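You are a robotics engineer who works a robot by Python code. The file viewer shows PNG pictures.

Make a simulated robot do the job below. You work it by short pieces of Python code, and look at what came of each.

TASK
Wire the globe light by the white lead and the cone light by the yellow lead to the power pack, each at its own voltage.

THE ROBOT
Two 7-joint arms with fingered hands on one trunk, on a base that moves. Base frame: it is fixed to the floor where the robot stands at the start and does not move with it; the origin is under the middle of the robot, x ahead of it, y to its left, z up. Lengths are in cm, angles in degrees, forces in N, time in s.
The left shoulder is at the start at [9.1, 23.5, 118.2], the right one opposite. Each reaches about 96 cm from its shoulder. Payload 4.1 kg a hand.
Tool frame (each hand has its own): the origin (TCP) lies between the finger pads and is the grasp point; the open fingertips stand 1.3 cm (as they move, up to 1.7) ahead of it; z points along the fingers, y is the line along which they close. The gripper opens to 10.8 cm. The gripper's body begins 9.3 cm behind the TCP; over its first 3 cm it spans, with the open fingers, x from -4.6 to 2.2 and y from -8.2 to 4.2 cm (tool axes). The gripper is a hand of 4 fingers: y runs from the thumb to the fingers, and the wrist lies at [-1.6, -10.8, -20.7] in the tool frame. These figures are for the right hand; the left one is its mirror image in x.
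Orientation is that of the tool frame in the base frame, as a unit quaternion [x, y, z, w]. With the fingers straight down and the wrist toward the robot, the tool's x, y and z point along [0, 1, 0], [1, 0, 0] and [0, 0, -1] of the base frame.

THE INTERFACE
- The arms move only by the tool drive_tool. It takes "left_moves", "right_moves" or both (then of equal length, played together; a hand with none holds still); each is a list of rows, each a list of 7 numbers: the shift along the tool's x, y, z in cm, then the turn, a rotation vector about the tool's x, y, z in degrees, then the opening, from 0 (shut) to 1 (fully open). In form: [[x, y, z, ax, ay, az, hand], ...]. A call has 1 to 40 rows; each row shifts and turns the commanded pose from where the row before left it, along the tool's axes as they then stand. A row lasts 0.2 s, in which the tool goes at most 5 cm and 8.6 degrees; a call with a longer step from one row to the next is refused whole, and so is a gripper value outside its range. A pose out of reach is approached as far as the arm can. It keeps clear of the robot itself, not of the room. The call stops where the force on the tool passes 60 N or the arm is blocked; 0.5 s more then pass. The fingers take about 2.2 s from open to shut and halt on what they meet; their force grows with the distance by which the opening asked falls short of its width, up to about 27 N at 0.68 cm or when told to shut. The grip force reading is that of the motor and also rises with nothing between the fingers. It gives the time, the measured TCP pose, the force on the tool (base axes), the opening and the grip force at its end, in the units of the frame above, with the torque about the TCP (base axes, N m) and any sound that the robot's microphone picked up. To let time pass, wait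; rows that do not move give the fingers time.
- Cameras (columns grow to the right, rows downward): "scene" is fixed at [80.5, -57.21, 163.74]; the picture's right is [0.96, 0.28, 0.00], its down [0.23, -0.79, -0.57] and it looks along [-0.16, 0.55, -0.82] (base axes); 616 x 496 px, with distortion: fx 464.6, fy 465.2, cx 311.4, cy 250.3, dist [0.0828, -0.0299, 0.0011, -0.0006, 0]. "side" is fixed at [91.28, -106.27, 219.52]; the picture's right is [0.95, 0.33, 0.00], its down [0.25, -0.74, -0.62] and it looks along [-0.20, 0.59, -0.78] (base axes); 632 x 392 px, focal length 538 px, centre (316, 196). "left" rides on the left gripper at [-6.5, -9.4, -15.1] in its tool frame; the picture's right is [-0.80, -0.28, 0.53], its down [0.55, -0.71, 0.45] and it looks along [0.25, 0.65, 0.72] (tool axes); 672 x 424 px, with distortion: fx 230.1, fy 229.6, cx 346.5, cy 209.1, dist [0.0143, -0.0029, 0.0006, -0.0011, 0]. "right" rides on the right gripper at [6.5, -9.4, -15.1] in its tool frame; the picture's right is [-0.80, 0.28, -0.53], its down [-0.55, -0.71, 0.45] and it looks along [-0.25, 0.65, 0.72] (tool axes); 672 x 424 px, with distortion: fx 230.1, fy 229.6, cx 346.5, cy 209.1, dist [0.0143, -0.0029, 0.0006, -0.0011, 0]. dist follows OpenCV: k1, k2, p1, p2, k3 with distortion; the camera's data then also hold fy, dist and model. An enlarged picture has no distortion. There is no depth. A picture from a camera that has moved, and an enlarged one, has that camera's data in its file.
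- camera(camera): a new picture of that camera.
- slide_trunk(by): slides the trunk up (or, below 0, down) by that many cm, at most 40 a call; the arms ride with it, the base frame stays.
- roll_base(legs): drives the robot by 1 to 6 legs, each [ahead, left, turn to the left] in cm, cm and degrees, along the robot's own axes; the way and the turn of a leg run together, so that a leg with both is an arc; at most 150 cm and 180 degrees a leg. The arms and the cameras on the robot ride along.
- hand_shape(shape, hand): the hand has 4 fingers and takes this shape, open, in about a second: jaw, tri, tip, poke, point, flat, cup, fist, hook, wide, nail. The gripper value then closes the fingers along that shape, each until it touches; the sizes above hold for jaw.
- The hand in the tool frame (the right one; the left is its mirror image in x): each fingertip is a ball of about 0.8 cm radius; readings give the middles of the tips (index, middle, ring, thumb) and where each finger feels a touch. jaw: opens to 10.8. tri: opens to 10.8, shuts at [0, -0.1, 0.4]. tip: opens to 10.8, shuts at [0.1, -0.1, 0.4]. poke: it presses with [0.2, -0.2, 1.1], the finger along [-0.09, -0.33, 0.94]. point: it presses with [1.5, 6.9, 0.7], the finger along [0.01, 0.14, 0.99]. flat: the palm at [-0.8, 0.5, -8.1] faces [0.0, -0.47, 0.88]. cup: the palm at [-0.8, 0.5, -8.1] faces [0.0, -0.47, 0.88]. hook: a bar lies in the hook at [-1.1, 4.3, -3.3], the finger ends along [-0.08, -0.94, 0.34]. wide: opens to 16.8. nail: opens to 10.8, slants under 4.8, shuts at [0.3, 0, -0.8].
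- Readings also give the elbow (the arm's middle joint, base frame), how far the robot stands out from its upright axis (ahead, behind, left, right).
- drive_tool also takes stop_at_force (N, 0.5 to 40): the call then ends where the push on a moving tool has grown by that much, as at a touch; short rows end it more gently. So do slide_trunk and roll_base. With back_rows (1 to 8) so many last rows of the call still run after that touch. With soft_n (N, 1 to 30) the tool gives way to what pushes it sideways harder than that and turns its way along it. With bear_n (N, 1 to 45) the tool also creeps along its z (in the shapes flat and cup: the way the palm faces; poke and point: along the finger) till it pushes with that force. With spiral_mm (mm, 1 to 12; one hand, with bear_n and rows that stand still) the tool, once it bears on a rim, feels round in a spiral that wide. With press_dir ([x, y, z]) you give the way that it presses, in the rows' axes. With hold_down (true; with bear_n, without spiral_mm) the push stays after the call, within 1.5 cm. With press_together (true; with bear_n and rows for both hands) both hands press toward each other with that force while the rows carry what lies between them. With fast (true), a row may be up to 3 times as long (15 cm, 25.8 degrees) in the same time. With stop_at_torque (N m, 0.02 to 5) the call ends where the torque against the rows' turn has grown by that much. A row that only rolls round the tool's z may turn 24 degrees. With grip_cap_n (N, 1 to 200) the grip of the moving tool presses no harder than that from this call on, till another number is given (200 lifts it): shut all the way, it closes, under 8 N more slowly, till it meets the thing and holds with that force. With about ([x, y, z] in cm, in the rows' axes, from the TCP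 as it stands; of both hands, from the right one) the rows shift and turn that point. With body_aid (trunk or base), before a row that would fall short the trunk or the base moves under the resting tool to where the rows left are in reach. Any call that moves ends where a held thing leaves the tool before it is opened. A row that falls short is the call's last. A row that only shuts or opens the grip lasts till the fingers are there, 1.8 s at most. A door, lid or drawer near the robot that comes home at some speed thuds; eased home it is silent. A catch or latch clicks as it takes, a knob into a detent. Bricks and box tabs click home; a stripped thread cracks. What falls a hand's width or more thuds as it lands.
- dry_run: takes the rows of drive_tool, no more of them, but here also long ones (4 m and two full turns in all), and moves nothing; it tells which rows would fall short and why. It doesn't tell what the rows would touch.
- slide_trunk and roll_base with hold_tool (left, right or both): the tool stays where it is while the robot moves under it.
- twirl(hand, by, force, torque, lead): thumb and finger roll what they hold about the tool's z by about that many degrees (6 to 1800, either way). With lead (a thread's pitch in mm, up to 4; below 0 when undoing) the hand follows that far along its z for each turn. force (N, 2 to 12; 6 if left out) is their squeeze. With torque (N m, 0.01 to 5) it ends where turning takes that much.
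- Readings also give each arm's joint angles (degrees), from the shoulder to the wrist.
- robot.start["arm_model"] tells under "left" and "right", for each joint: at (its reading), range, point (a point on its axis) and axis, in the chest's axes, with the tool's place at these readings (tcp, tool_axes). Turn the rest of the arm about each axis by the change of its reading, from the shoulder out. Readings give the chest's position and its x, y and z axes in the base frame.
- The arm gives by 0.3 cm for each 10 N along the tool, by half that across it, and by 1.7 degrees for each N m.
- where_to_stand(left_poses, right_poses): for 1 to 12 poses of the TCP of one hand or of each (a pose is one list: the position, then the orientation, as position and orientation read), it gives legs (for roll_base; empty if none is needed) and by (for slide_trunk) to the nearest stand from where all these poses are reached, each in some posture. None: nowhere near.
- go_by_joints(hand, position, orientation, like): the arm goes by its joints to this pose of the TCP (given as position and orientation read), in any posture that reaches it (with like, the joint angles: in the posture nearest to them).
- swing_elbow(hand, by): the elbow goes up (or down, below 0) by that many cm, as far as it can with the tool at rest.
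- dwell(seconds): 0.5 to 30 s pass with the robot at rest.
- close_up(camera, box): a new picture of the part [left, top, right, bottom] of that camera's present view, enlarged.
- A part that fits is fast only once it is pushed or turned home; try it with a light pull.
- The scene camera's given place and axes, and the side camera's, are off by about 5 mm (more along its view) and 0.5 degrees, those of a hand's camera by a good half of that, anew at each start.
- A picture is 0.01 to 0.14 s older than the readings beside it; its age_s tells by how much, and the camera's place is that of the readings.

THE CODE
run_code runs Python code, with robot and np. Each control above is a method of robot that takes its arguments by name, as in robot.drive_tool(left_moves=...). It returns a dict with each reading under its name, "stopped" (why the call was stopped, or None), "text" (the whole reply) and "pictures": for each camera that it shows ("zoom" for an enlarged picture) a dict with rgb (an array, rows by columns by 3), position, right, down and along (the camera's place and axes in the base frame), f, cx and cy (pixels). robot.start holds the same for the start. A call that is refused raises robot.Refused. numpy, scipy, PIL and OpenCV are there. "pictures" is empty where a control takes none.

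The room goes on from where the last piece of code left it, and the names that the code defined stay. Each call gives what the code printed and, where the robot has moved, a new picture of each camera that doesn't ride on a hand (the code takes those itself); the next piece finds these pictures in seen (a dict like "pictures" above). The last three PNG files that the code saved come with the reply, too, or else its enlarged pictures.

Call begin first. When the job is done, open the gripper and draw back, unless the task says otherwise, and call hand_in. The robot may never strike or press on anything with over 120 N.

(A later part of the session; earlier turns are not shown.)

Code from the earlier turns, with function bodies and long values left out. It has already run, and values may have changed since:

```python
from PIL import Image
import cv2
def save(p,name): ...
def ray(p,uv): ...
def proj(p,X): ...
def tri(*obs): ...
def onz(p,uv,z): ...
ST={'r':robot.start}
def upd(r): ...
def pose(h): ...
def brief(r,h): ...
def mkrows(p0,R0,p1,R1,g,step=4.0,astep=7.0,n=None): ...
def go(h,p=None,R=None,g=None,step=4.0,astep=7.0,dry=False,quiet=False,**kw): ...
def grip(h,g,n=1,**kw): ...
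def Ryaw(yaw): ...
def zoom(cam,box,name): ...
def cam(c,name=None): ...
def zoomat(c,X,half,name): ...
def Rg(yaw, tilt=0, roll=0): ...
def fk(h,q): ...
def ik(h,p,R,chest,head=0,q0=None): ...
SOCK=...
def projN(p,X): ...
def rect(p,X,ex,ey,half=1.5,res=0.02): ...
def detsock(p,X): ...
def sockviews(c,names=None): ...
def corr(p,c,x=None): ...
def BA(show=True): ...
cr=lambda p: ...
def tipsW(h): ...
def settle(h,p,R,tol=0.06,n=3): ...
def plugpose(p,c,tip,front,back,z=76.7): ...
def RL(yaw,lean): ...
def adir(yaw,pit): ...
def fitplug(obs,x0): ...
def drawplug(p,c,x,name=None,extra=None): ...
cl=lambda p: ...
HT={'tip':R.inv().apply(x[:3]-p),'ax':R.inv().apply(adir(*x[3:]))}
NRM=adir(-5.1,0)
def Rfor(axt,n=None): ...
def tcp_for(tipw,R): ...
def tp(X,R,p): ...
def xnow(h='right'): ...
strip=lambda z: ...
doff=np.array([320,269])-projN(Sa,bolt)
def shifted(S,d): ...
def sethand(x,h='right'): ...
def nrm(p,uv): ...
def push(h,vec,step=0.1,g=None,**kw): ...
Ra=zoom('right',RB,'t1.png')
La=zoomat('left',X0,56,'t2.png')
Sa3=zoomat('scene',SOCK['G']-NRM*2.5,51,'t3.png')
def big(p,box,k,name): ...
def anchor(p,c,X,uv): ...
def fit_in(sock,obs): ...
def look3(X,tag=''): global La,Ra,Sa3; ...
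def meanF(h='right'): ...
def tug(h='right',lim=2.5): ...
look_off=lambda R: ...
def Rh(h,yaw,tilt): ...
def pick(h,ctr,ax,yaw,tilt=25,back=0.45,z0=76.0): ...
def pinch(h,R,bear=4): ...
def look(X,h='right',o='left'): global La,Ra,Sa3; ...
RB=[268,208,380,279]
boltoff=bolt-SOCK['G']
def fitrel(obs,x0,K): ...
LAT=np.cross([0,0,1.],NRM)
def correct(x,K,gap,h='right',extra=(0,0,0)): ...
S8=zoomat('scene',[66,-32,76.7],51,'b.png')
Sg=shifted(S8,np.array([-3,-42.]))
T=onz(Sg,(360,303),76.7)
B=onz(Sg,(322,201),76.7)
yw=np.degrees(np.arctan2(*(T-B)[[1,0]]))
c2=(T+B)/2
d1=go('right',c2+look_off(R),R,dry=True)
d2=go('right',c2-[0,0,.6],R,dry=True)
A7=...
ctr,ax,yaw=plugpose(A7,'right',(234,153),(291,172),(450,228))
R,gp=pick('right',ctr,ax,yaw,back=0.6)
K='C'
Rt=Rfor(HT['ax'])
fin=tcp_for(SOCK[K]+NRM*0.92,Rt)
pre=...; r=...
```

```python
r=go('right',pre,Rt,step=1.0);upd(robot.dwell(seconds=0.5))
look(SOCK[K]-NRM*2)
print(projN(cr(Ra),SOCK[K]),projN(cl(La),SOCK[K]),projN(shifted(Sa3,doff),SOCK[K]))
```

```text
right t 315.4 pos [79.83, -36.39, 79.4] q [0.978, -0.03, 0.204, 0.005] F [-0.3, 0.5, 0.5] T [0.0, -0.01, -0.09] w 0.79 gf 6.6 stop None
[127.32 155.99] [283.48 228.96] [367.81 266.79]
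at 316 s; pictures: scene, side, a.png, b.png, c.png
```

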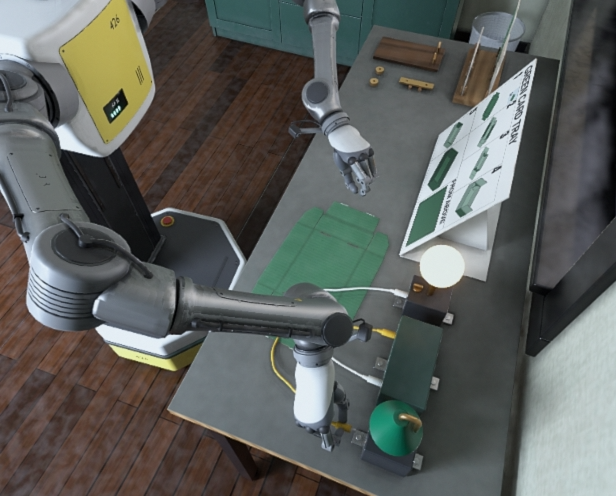

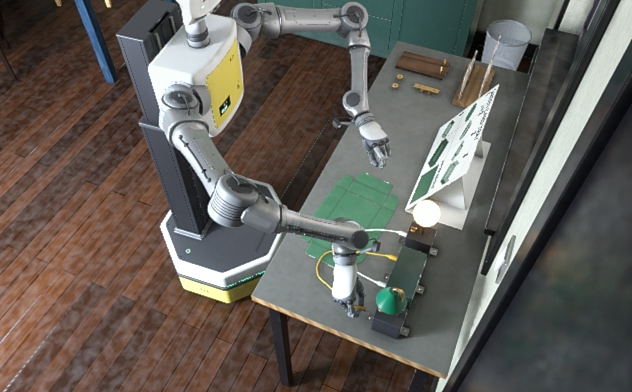

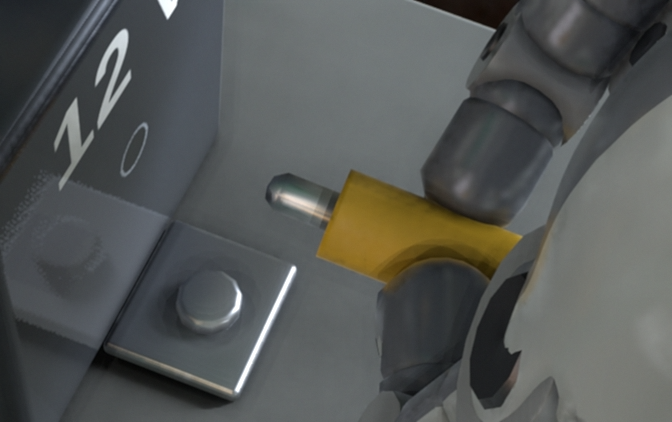

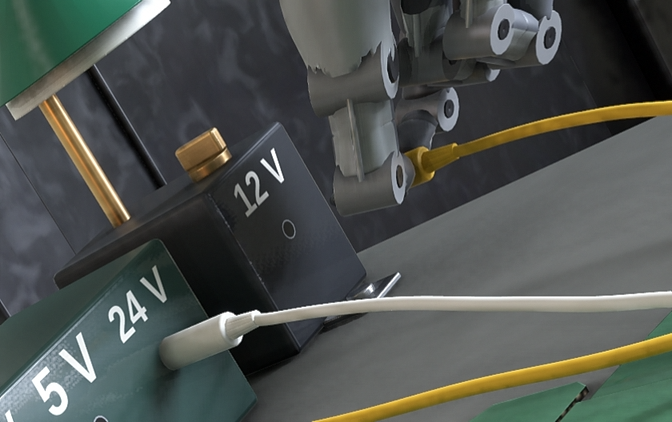

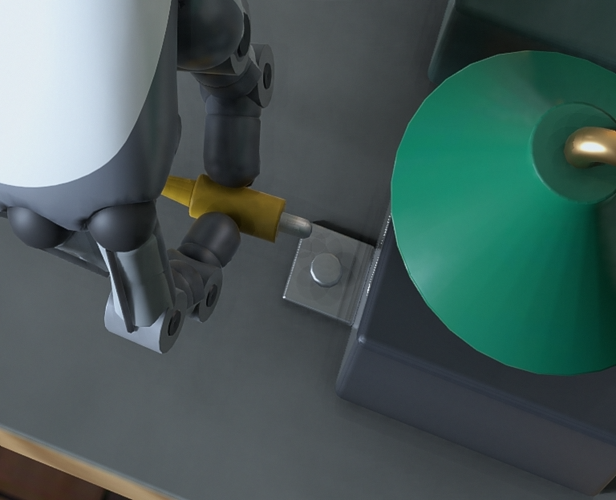

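```python
Rq=anchor(Ra,'right',SOCK[K],(134.5,149.5));Lq=anchor(La,'left',SOCK[K],(289,229));Sq=anchor(Sa3,'scene',SOCK[K]+boltoff,(326,269-2.5))
x=fitrel([(Rq,'tip',(265,190)),(Rq,'front',(334,213)),(Lq,'back',(425,164)),(Lq,'relief',(455,151)),(Sq,'tip',(312,230)),(Sq,'front',(280,219)),(Sq,'back',(196,196))],xnow(),K)
correct(x,K,0.45)
look(SOCK[K]-NRM*2)
```

```text
fit [ 82.4  -36.46  80.35  -1.44   6.63] res [ 0.03 -0.01 -0.02  0.02  0.02 -0.03  0.04  0.01  0.04 -0.01  0.06  0.04 -0.01 -0.04]
before wall 1.89  left -0.01  up 0.28  dyaw 3.7 pitch 6.6
right t 317.2 pos [81.09, -36.59, 79.38] q [0.987, -0.061, 0.148, 0.011] F [0.4, 0.0, -0.1] T [0.01, 0.02, 0.0] w 0.79 gf 6.9 stop None
at 318 s; pictures: scene, side, a.png, b.png, c.png
```

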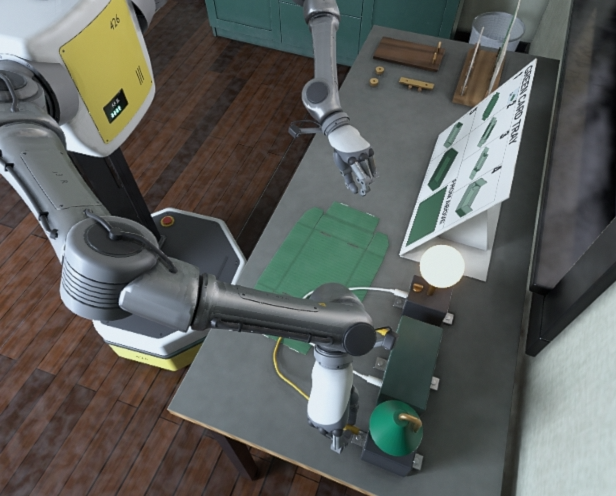

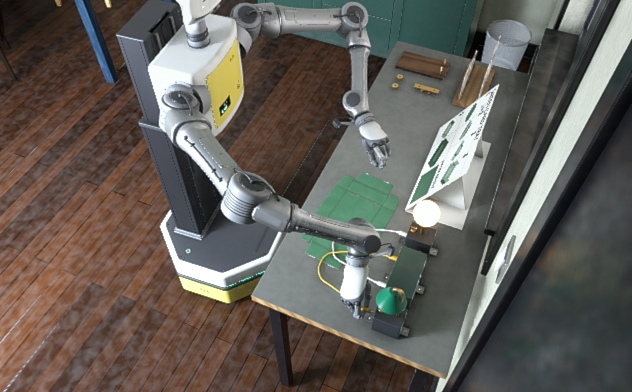

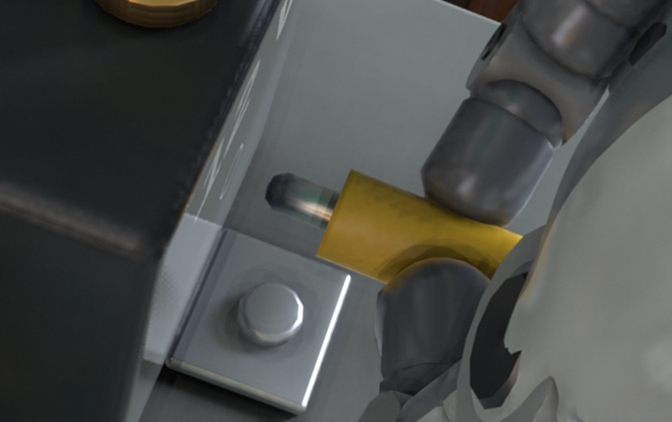

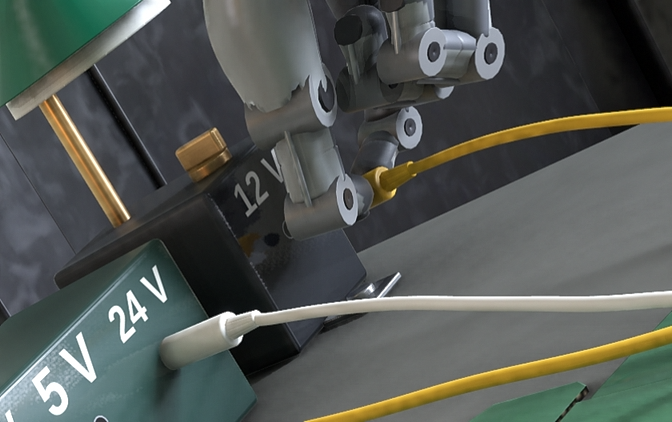

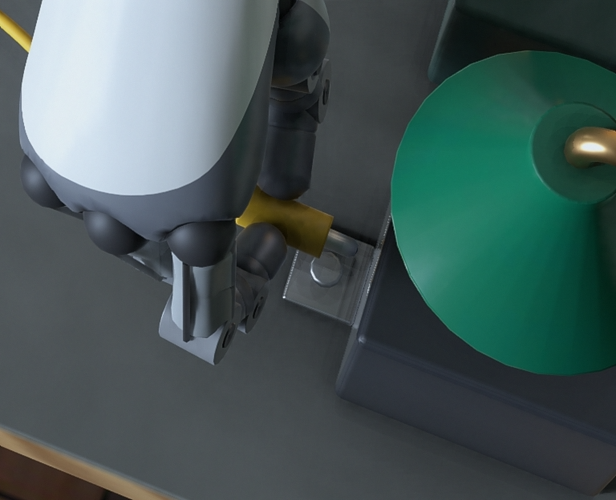

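```python
im=Ra['rgb'][110:270,170:370].astype(float);im=np.clip((im-40)*2.6,0,255).astype(np.uint8)
Image.fromarray(cv2.resize(im,None,fx=4,fy=4,interpolation=cv2.INTER_CUBIC)).save('a.png')
Rq=anchor(Ra,'right',SOCK[K]+boltoff,(272,312));print(projN(Rq,SOCK[K]),projN(cr(Ra),SOCK[K]))
```

```text
[228.65 174.63] [231.57 189.73]
at 318 s; pictures: a.png
```

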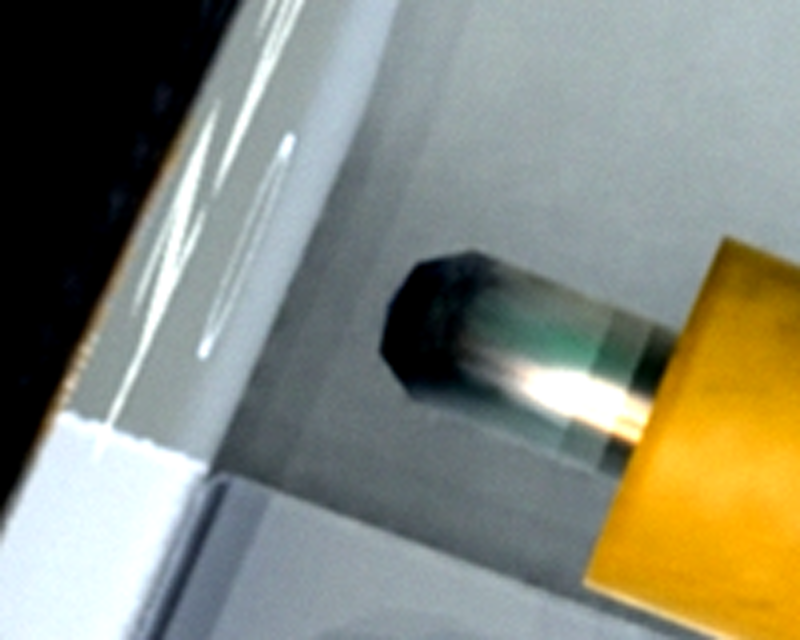

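```python
Rq=anchor(Ra,'right',SOCK[K],(170+247/4,110+246/4));Lq=anchor(La,'left',SOCK[K],(289,229));Sq=anchor(Sa3,'scene',SOCK[K]+boltoff,(326,269-2.5))
x=fitrel([(Rq,'tip',(265.5,188)),(Rq,'front',(334,213)),(Lq,'back',(383,184)),(Lq,'relief',(412,169)),(Sq,'tip',(357,248)),(Sq,'front',(326,236))],xnow(),K)
d=SOCK[K]-x[:3];d=d-NRM*(d@NRM);print(d)
if np.linalg.norm(d)<0.25:
    r=push('right',d+NRM*0.25,step=0.1)
    r=push('right',NRM*0.8,step=0.07,stop_at_force=5);print(r['right_fingertips'],r.get('right_touch'))
    look(SOCK[K]-NRM*2)
```

```text
fit [ 83.75 -36.54  80.07  -7.19   0.04] res [ 0.05  0.   -0.    0.03  0.05 -0.05 -0.03  0.03  0.04  0.03  0.05 -0.01]
before wall 0.54  left 0.03  up -0.00  dyaw -2.1 pitch 0.0
[-0.   -0.03  0.  ]
right t 318.4 pos [81.33, -36.66, 79.53] q [0.987, -0.063, 0.147, 0.01] F [-0.1, 0.0, 0.0] T [0.04, 0.0, 0.0] w 0.79 gf 6.7 stop None
  moved [ 0.23 -0.09  0.15] []
right t 321.6 pos [81.96, -36.74, 79.48] q [0.987, -0.063, 0.147, 0.01] F [-1.8, -0.3, 0.0] T [0.01, -0.05, 0.0] w 0.58 gf 14.6 stop stopped in row 12 (right hand): the force on the tool changed by as much as was asked; the commanded pose now lies on the row's line, as far along as the tool got
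  moved [ 0.63 -0.08 -0.05] []
[[0.44, 1.06, -0.73], [-0.92, -0.2, -6.4], [-2.66, -0.49, -7.11], [0.21, -1.02, -0.9]] [[0.52, 0.58, -0.6], None, None, [0.3, -0.45, -0.65]]
at 322 s; pictures: scene, side, a.png, b.png, c.png
```

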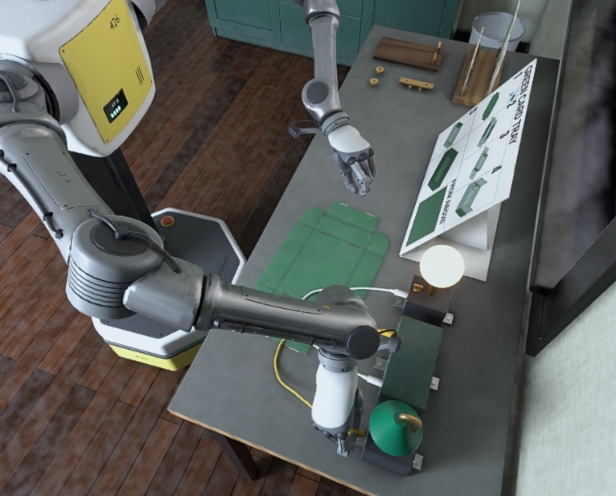

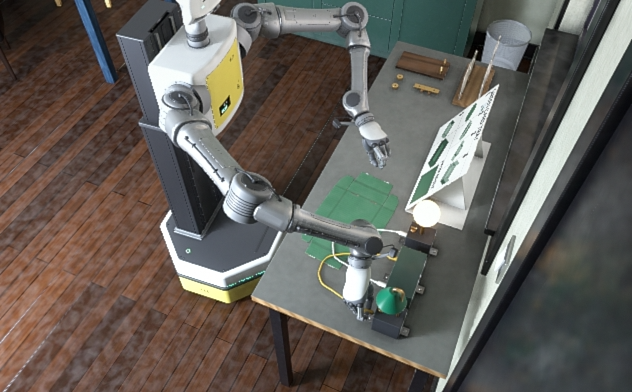

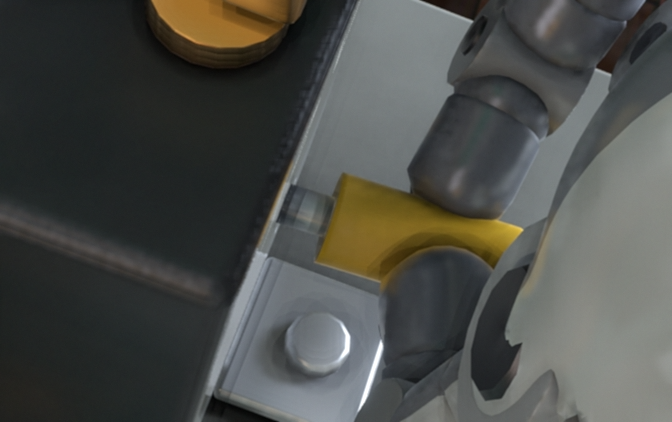

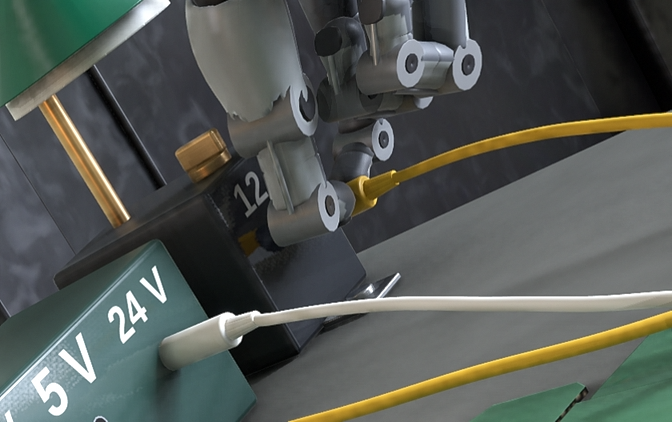

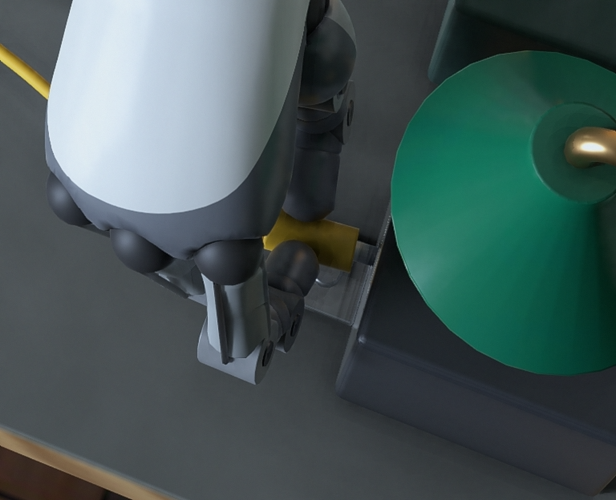

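```python
Rq=anchor(Ra,'right',SOCK[K],(284,205));Lq=anchor(La,'left',SOCK[K],(289,229));Sq=anchor(Sa3,'scene',SOCK[K]+boltoff,(326,269-2.5))
v=fit_in(SOCK[K],[(Lq,'back',(366,193)),(Lq,'relief',(395,177)),(Rq,'front',(330,217)),(Sq,'front',(354,249))])
dl=2.3*np.radians(v[1]+5.1);dz=2.3*np.radians(v[2]);print(dl,dz)
r=push('right',LAT*np.clip(dl,-.15,.15)*0.7+[0,0,np.clip(dz,-.15,.15)]+NRM*0.15,step=0.07)
r=push('right',NRM*0.8,step=0.07,stop_at_force=15,grip_cap_n=20);print(r['right_fingertips'],r.get('right_touch'))
look(SOCK[K]-NRM*2)
```

```text
depth,yaw,pitch [ 0.29 -2.97  1.14] res [ 0.04 -0.06 -0.03  0.04 -0.01  0.06  0.03  0.03]
0.08550812508295602 0.045662927381656636
right t 322.6 pos [82.08, -36.54, 79.59] q [0.987, -0.063, 0.147, 0.01] F [-2.2, 0.4, 0.5] T [-0.02, -0.02, 0.01] w 0.6 gf 10.1 stop None
  moved [0.12 0.2  0.11] []
right t 325.3 pos [82.76, -36.7, 79.52] q [0.987, -0.063, 0.147, 0.01] F [-8.7, 0.5, 0.8] T [-0.02, -0.06, -0.02] w 0.56 gf 20.5 stop None
  moved [ 0.68 -0.16 -0.07] ['heard: snap']
[[0.27, 0.95, -0.85], [-0.88, -0.24, -6.33], [-2.66, -0.49, -7.11], [0.28, -1.01, -0.9]] [[0.1, 0.57, -0.48], None, None, [0.1, -0.52, -0.37]]
at 325 s; pictures: scene, side, a.png, b.png, c.png
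```

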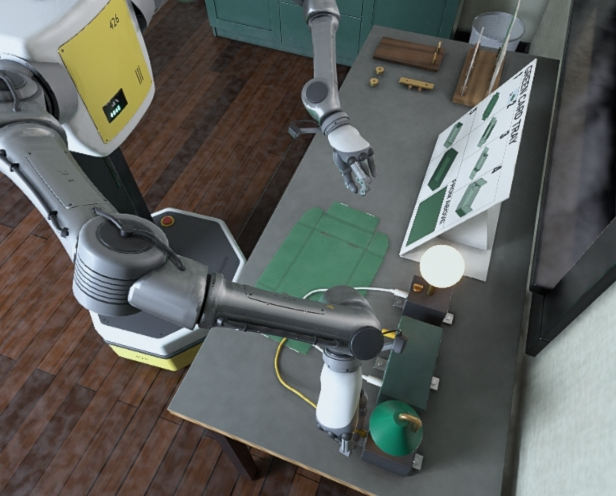

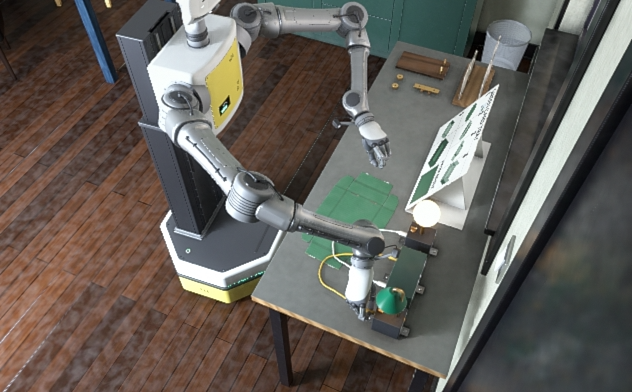

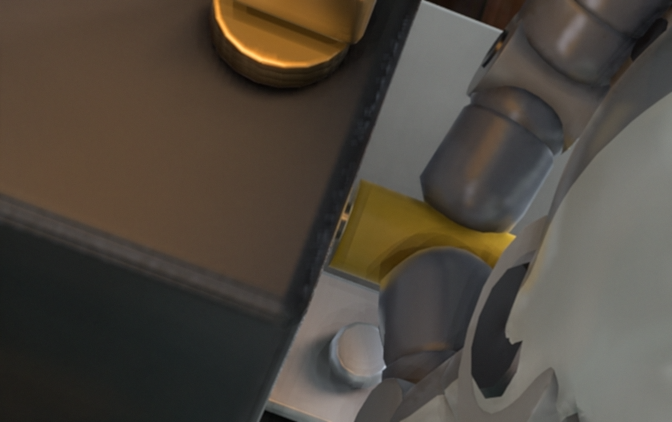

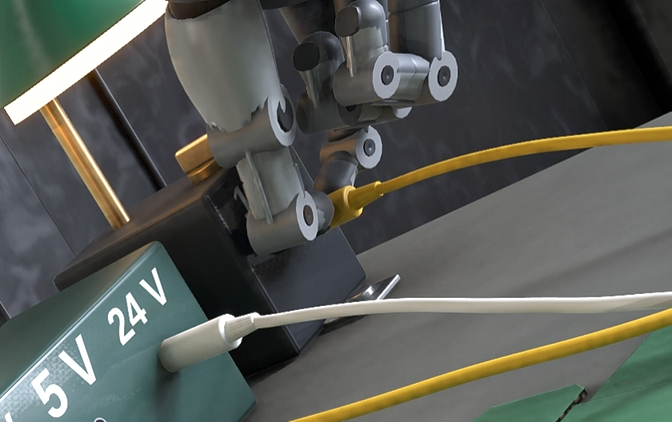

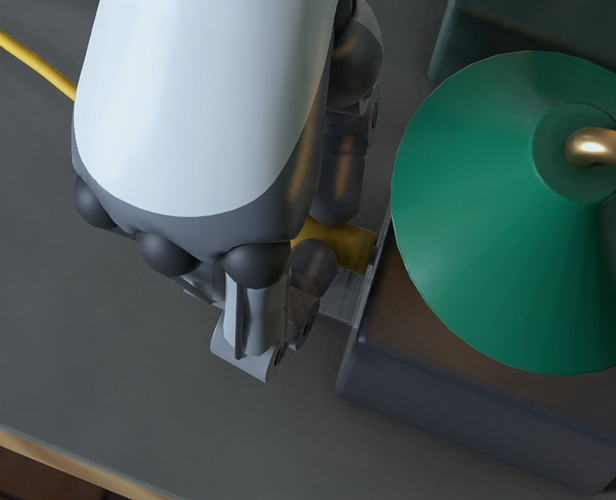

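```python
r=push('right',NRM*0.3,step=0.05,stop_at_force=9)
zoom('right',RB,'a.png')
tug(lim=2.0)
r=push('right',NRM*0.08)
r=grip('right',0.26,n=3,grip_cap_n=200)
r=push('right',-NRM*0.9+[0,0,0.4],step=0.5)
r=push('right',-NRM*4+[0,0,5.5],step=1.5)
r=go('right',[70,-33,94],Rg(25,20),step=3)
zoomat('left',SOCK['C'],56,'b.png');zoom('scene',[330,270,450,470],'c.png')
```

```text
right t 326.7 pos [82.83, -36.71, 79.53] q [0.987, -0.064, 0.146, 0.011] F [-13.9, 2.8, 2.4] T [-0.04, -0.09, 0.01] w 0.59 gf 19.8 stop None
  moved [ 0.07 -0.01  0.01] []
right t 327.7 pos [82.83, -36.7, 79.56] q [0.987, -0.063, 0.147, 0.01] F [-8.9, 3.1, 1.1] T [0.01, -0.04, -0.03] w 0.55 gf 20.0 stop None
  moved [-0.01  0.    0.01] []
right t 328.7 pos [82.82, -36.69, 79.56] q [0.987, -0.063, 0.147, 0.01] F [-6.0, 1.5, 1.9] T [-0.04, -0.05, -0.01] w 0.55 gf 19.8 stop None
  moved [-0.01  0.01  0.  ] []
right t 330.1 pos [82.8, -36.68, 79.57] q [0.987, -0.062, 0.148, 0.011] F [-1.9, 0.7, 1.9] T [0.02, -0.05, -0.03] w 0.49 gf 20.0 stop None
  moved [-0.02  0.01 -0.01] []
right t 331.3 pos [82.71, -36.76, 79.58] q [0.987, -0.063, 0.147, 0.01] F [-2.3, 0.4, -0.5] T [0.0, -0.03, -0.03] w 0.51 gf 19.8 stop None
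  moved [-0.09 -0.07  0.01] []
right t 332.5 pos [82.71, -36.77, 79.56] q [0.987, -0.063, 0.148, 0.01] F [2.3, 0.4, 1.2] T [-0.02, -0.01, -0.02] w 0.39 gf 15.2 stop None
  moved [-0.05 -0.01 -0.02] []
pull 2.304613917997666
right t 333.4 pos [82.66, -36.62, 79.63] q [0.987, -0.062, 0.148, 0.01] F [2.1, -0.1, 1.0] T [-0.03, -0.01, 0.02] w 0.36 gf 20.3 stop None
  moved [0.   0.01 0.  ] []
right t 335.2 pos [82.69, -36.81, 79.46] q [0.987, -0.063, 0.148, 0.01] F [-0.4, 0.4, 0.6] T [0.01, 0.03, -0.02] w 2.79 gf 0.0 stop None
right t 336.1 pos [81.85, -36.71, 79.87] q [0.987, -0.062, 0.148, 0.01] F [0.0, -0.3, 0.2] T [-0.02, -0.02, 0.0] w 2.79 gf 0.0 stop None
  moved [-0.84  0.1   0.41] []
right t 337.7 pos [77.85, -36.23, 85.44] q [0.987, -0.063, 0.148, 0.01] F [0.0, 1.0, -0.3] T [0.0, -0.02, 0.01] w 2.79 gf 0.0 stop None
  moved [-4.    0.48  5.57] []
right t 339.1 pos [69.92, -33.01, 94.17] q [0.961, 0.215, 0.169, -0.035] F [-0.5, -0.3, -1.1] T [0.01, 0.01, 0.0] w 2.79 gf 0.1 stop None
at 339 s; pictures: scene, side, a.png, b.png, c.png
```

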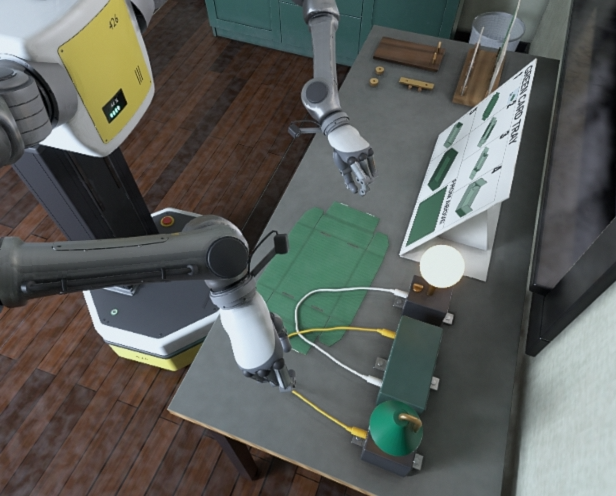

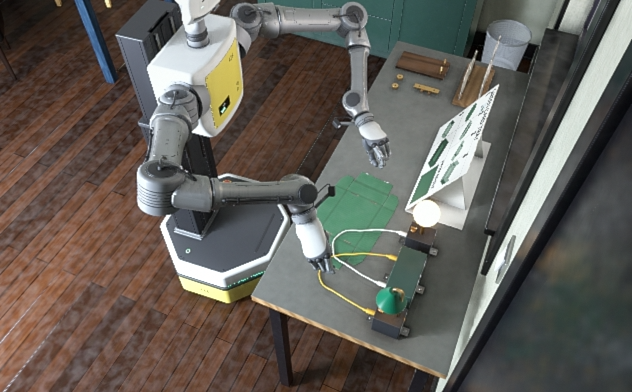

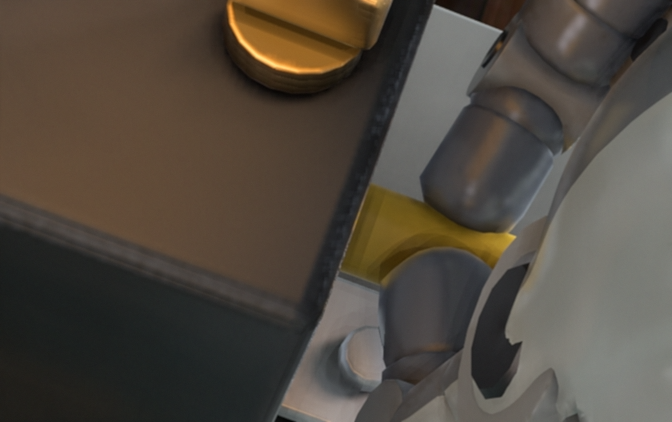

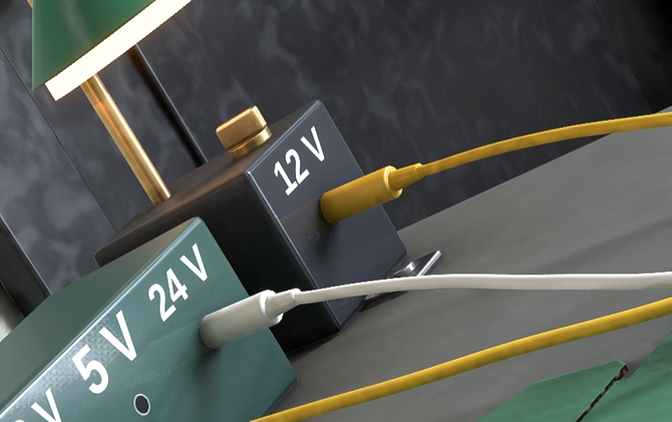

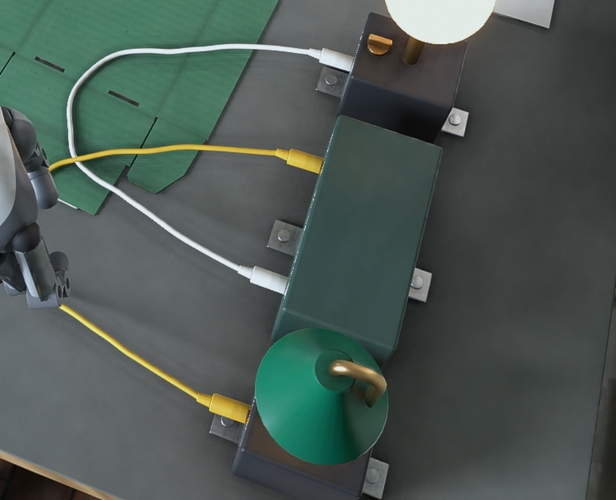

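```python
r=go('right',[56,-36,106],Rg(70,5))
r=go('left',[62,26,104],RL(-15,10))
for h in ['right','left']:
    upd(robot.hand_shape(shape='jaw',hand=h));grip(h,1.0,grip_cap_n=200)
r=upd(robot.dwell(seconds=5));print(r.get('heard'))
tiles=[]
for k in ['G','P12','P24','C']:
    u,v=proj(seen['scene'],SOCK[k]-NRM*1.0)
    z=robot.close_up(camera='scene',box=[int(u-51),int(v-45),int(u+52),int(v+38)])['pictures']['zoom']
    tiles.append(cv2.resize(z['rgb'][170:320,230:420],None,fx=2.4,fy=2.4,interpolation=cv2.INTER_CUBIC))
Image.fromarray(np.vstack([np.hstack(tiles[:2]),np.hstack(tiles[2:])])).save('a.png')
now=cam('scene')
Image.fromarray(np.hstack([robot.start['pictures']['scene']['rgb'][:,160:580],now['rgb'][:,160:580]])).save('b.png')
zoomat('right',[82,-22,82],105,'c.png')
```

```text
right t 340.9 pos [56.02, -35.94, 105.89] q [0.82, 0.571, 0.037, -0.028] F [-0.4, -0.1, -0.6] T [-0.01, 0.02, 0.03] w 2.79 gf 0.0 stop None
left t 342.9 pos [62.11, 25.99, 103.85] q [0.79, 0.607, 0.052, 0.071] F [0.0, -0.4, 0.2] T [0.0, 0.0, 0.04] w 2.17 gf 0.0 stop None
right t 344.2 pos [55.99, -35.92, 105.88] q [0.82, 0.57, 0.037, -0.027] F [0.0, 1.1, 0.1] T [0.0, 0.01, 0.0] w 10.42 gf 0.0 stop None
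left t 345.5 pos [62.06, 25.98, 103.9] q [0.79, 0.607, 0.052, 0.07] F [-1.6, -0.2, 0.4] T [0.01, -0.02, 0.0] w 10.42 gf 0.1 stop None
None
at 351 s; pictures: scene, side, a.png, b.png, c.png
```

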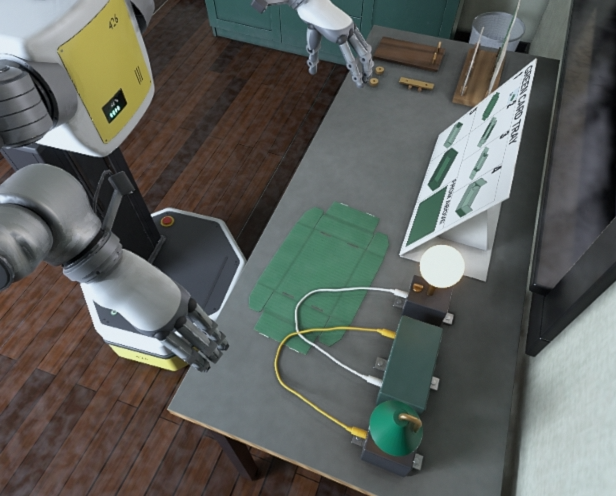

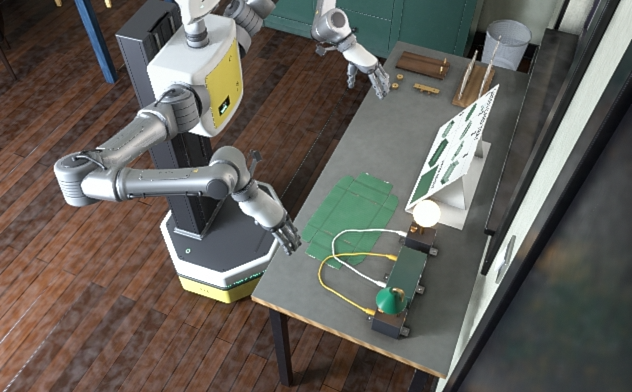

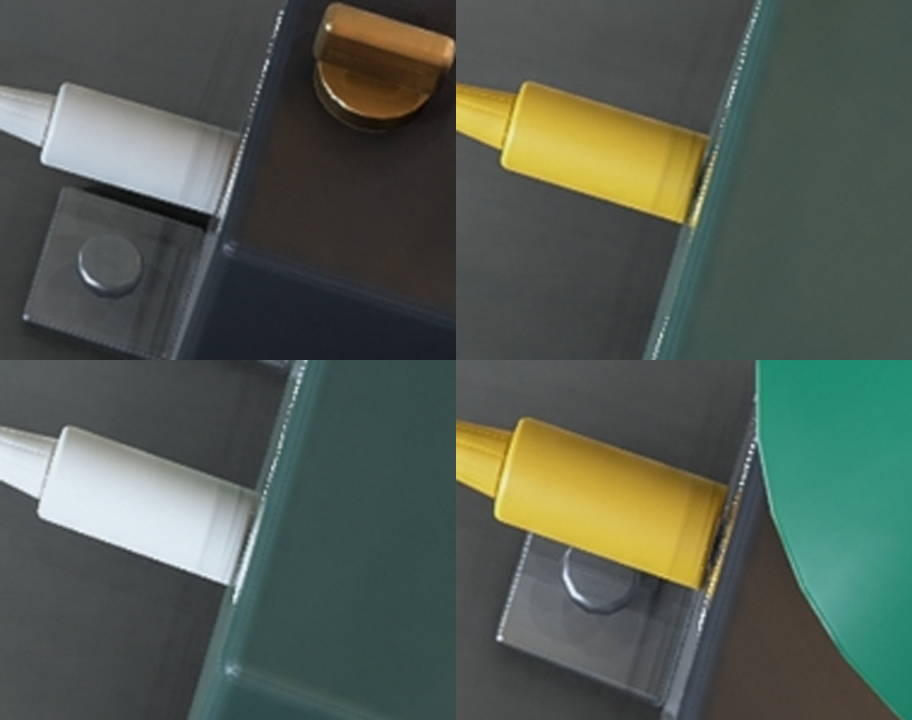

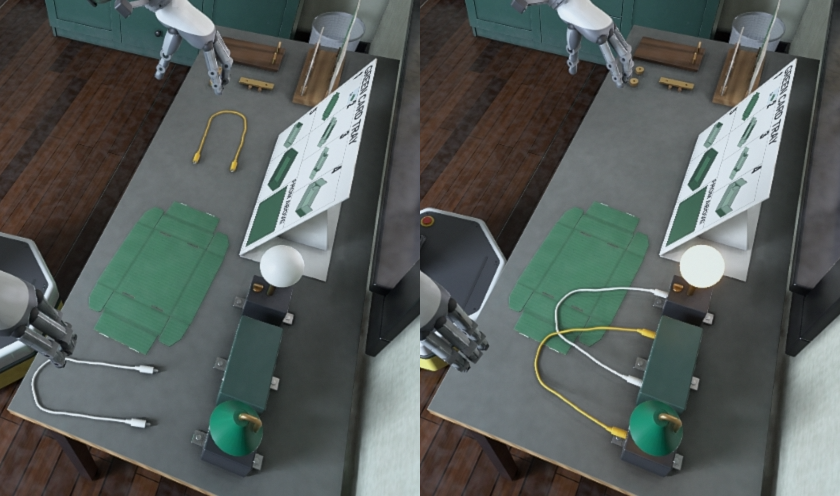

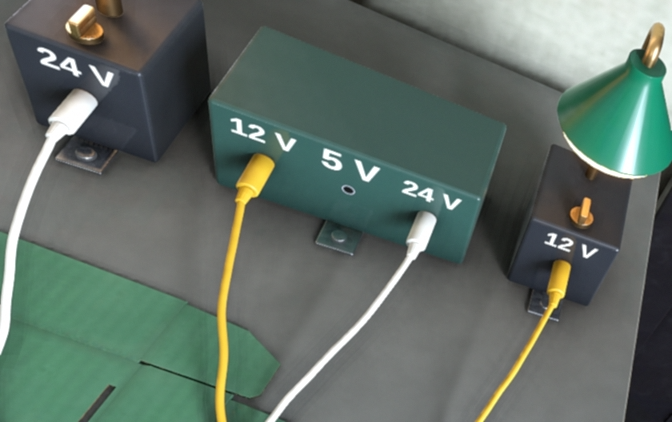

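Request:
hand_in()

```text
Handed in.
```

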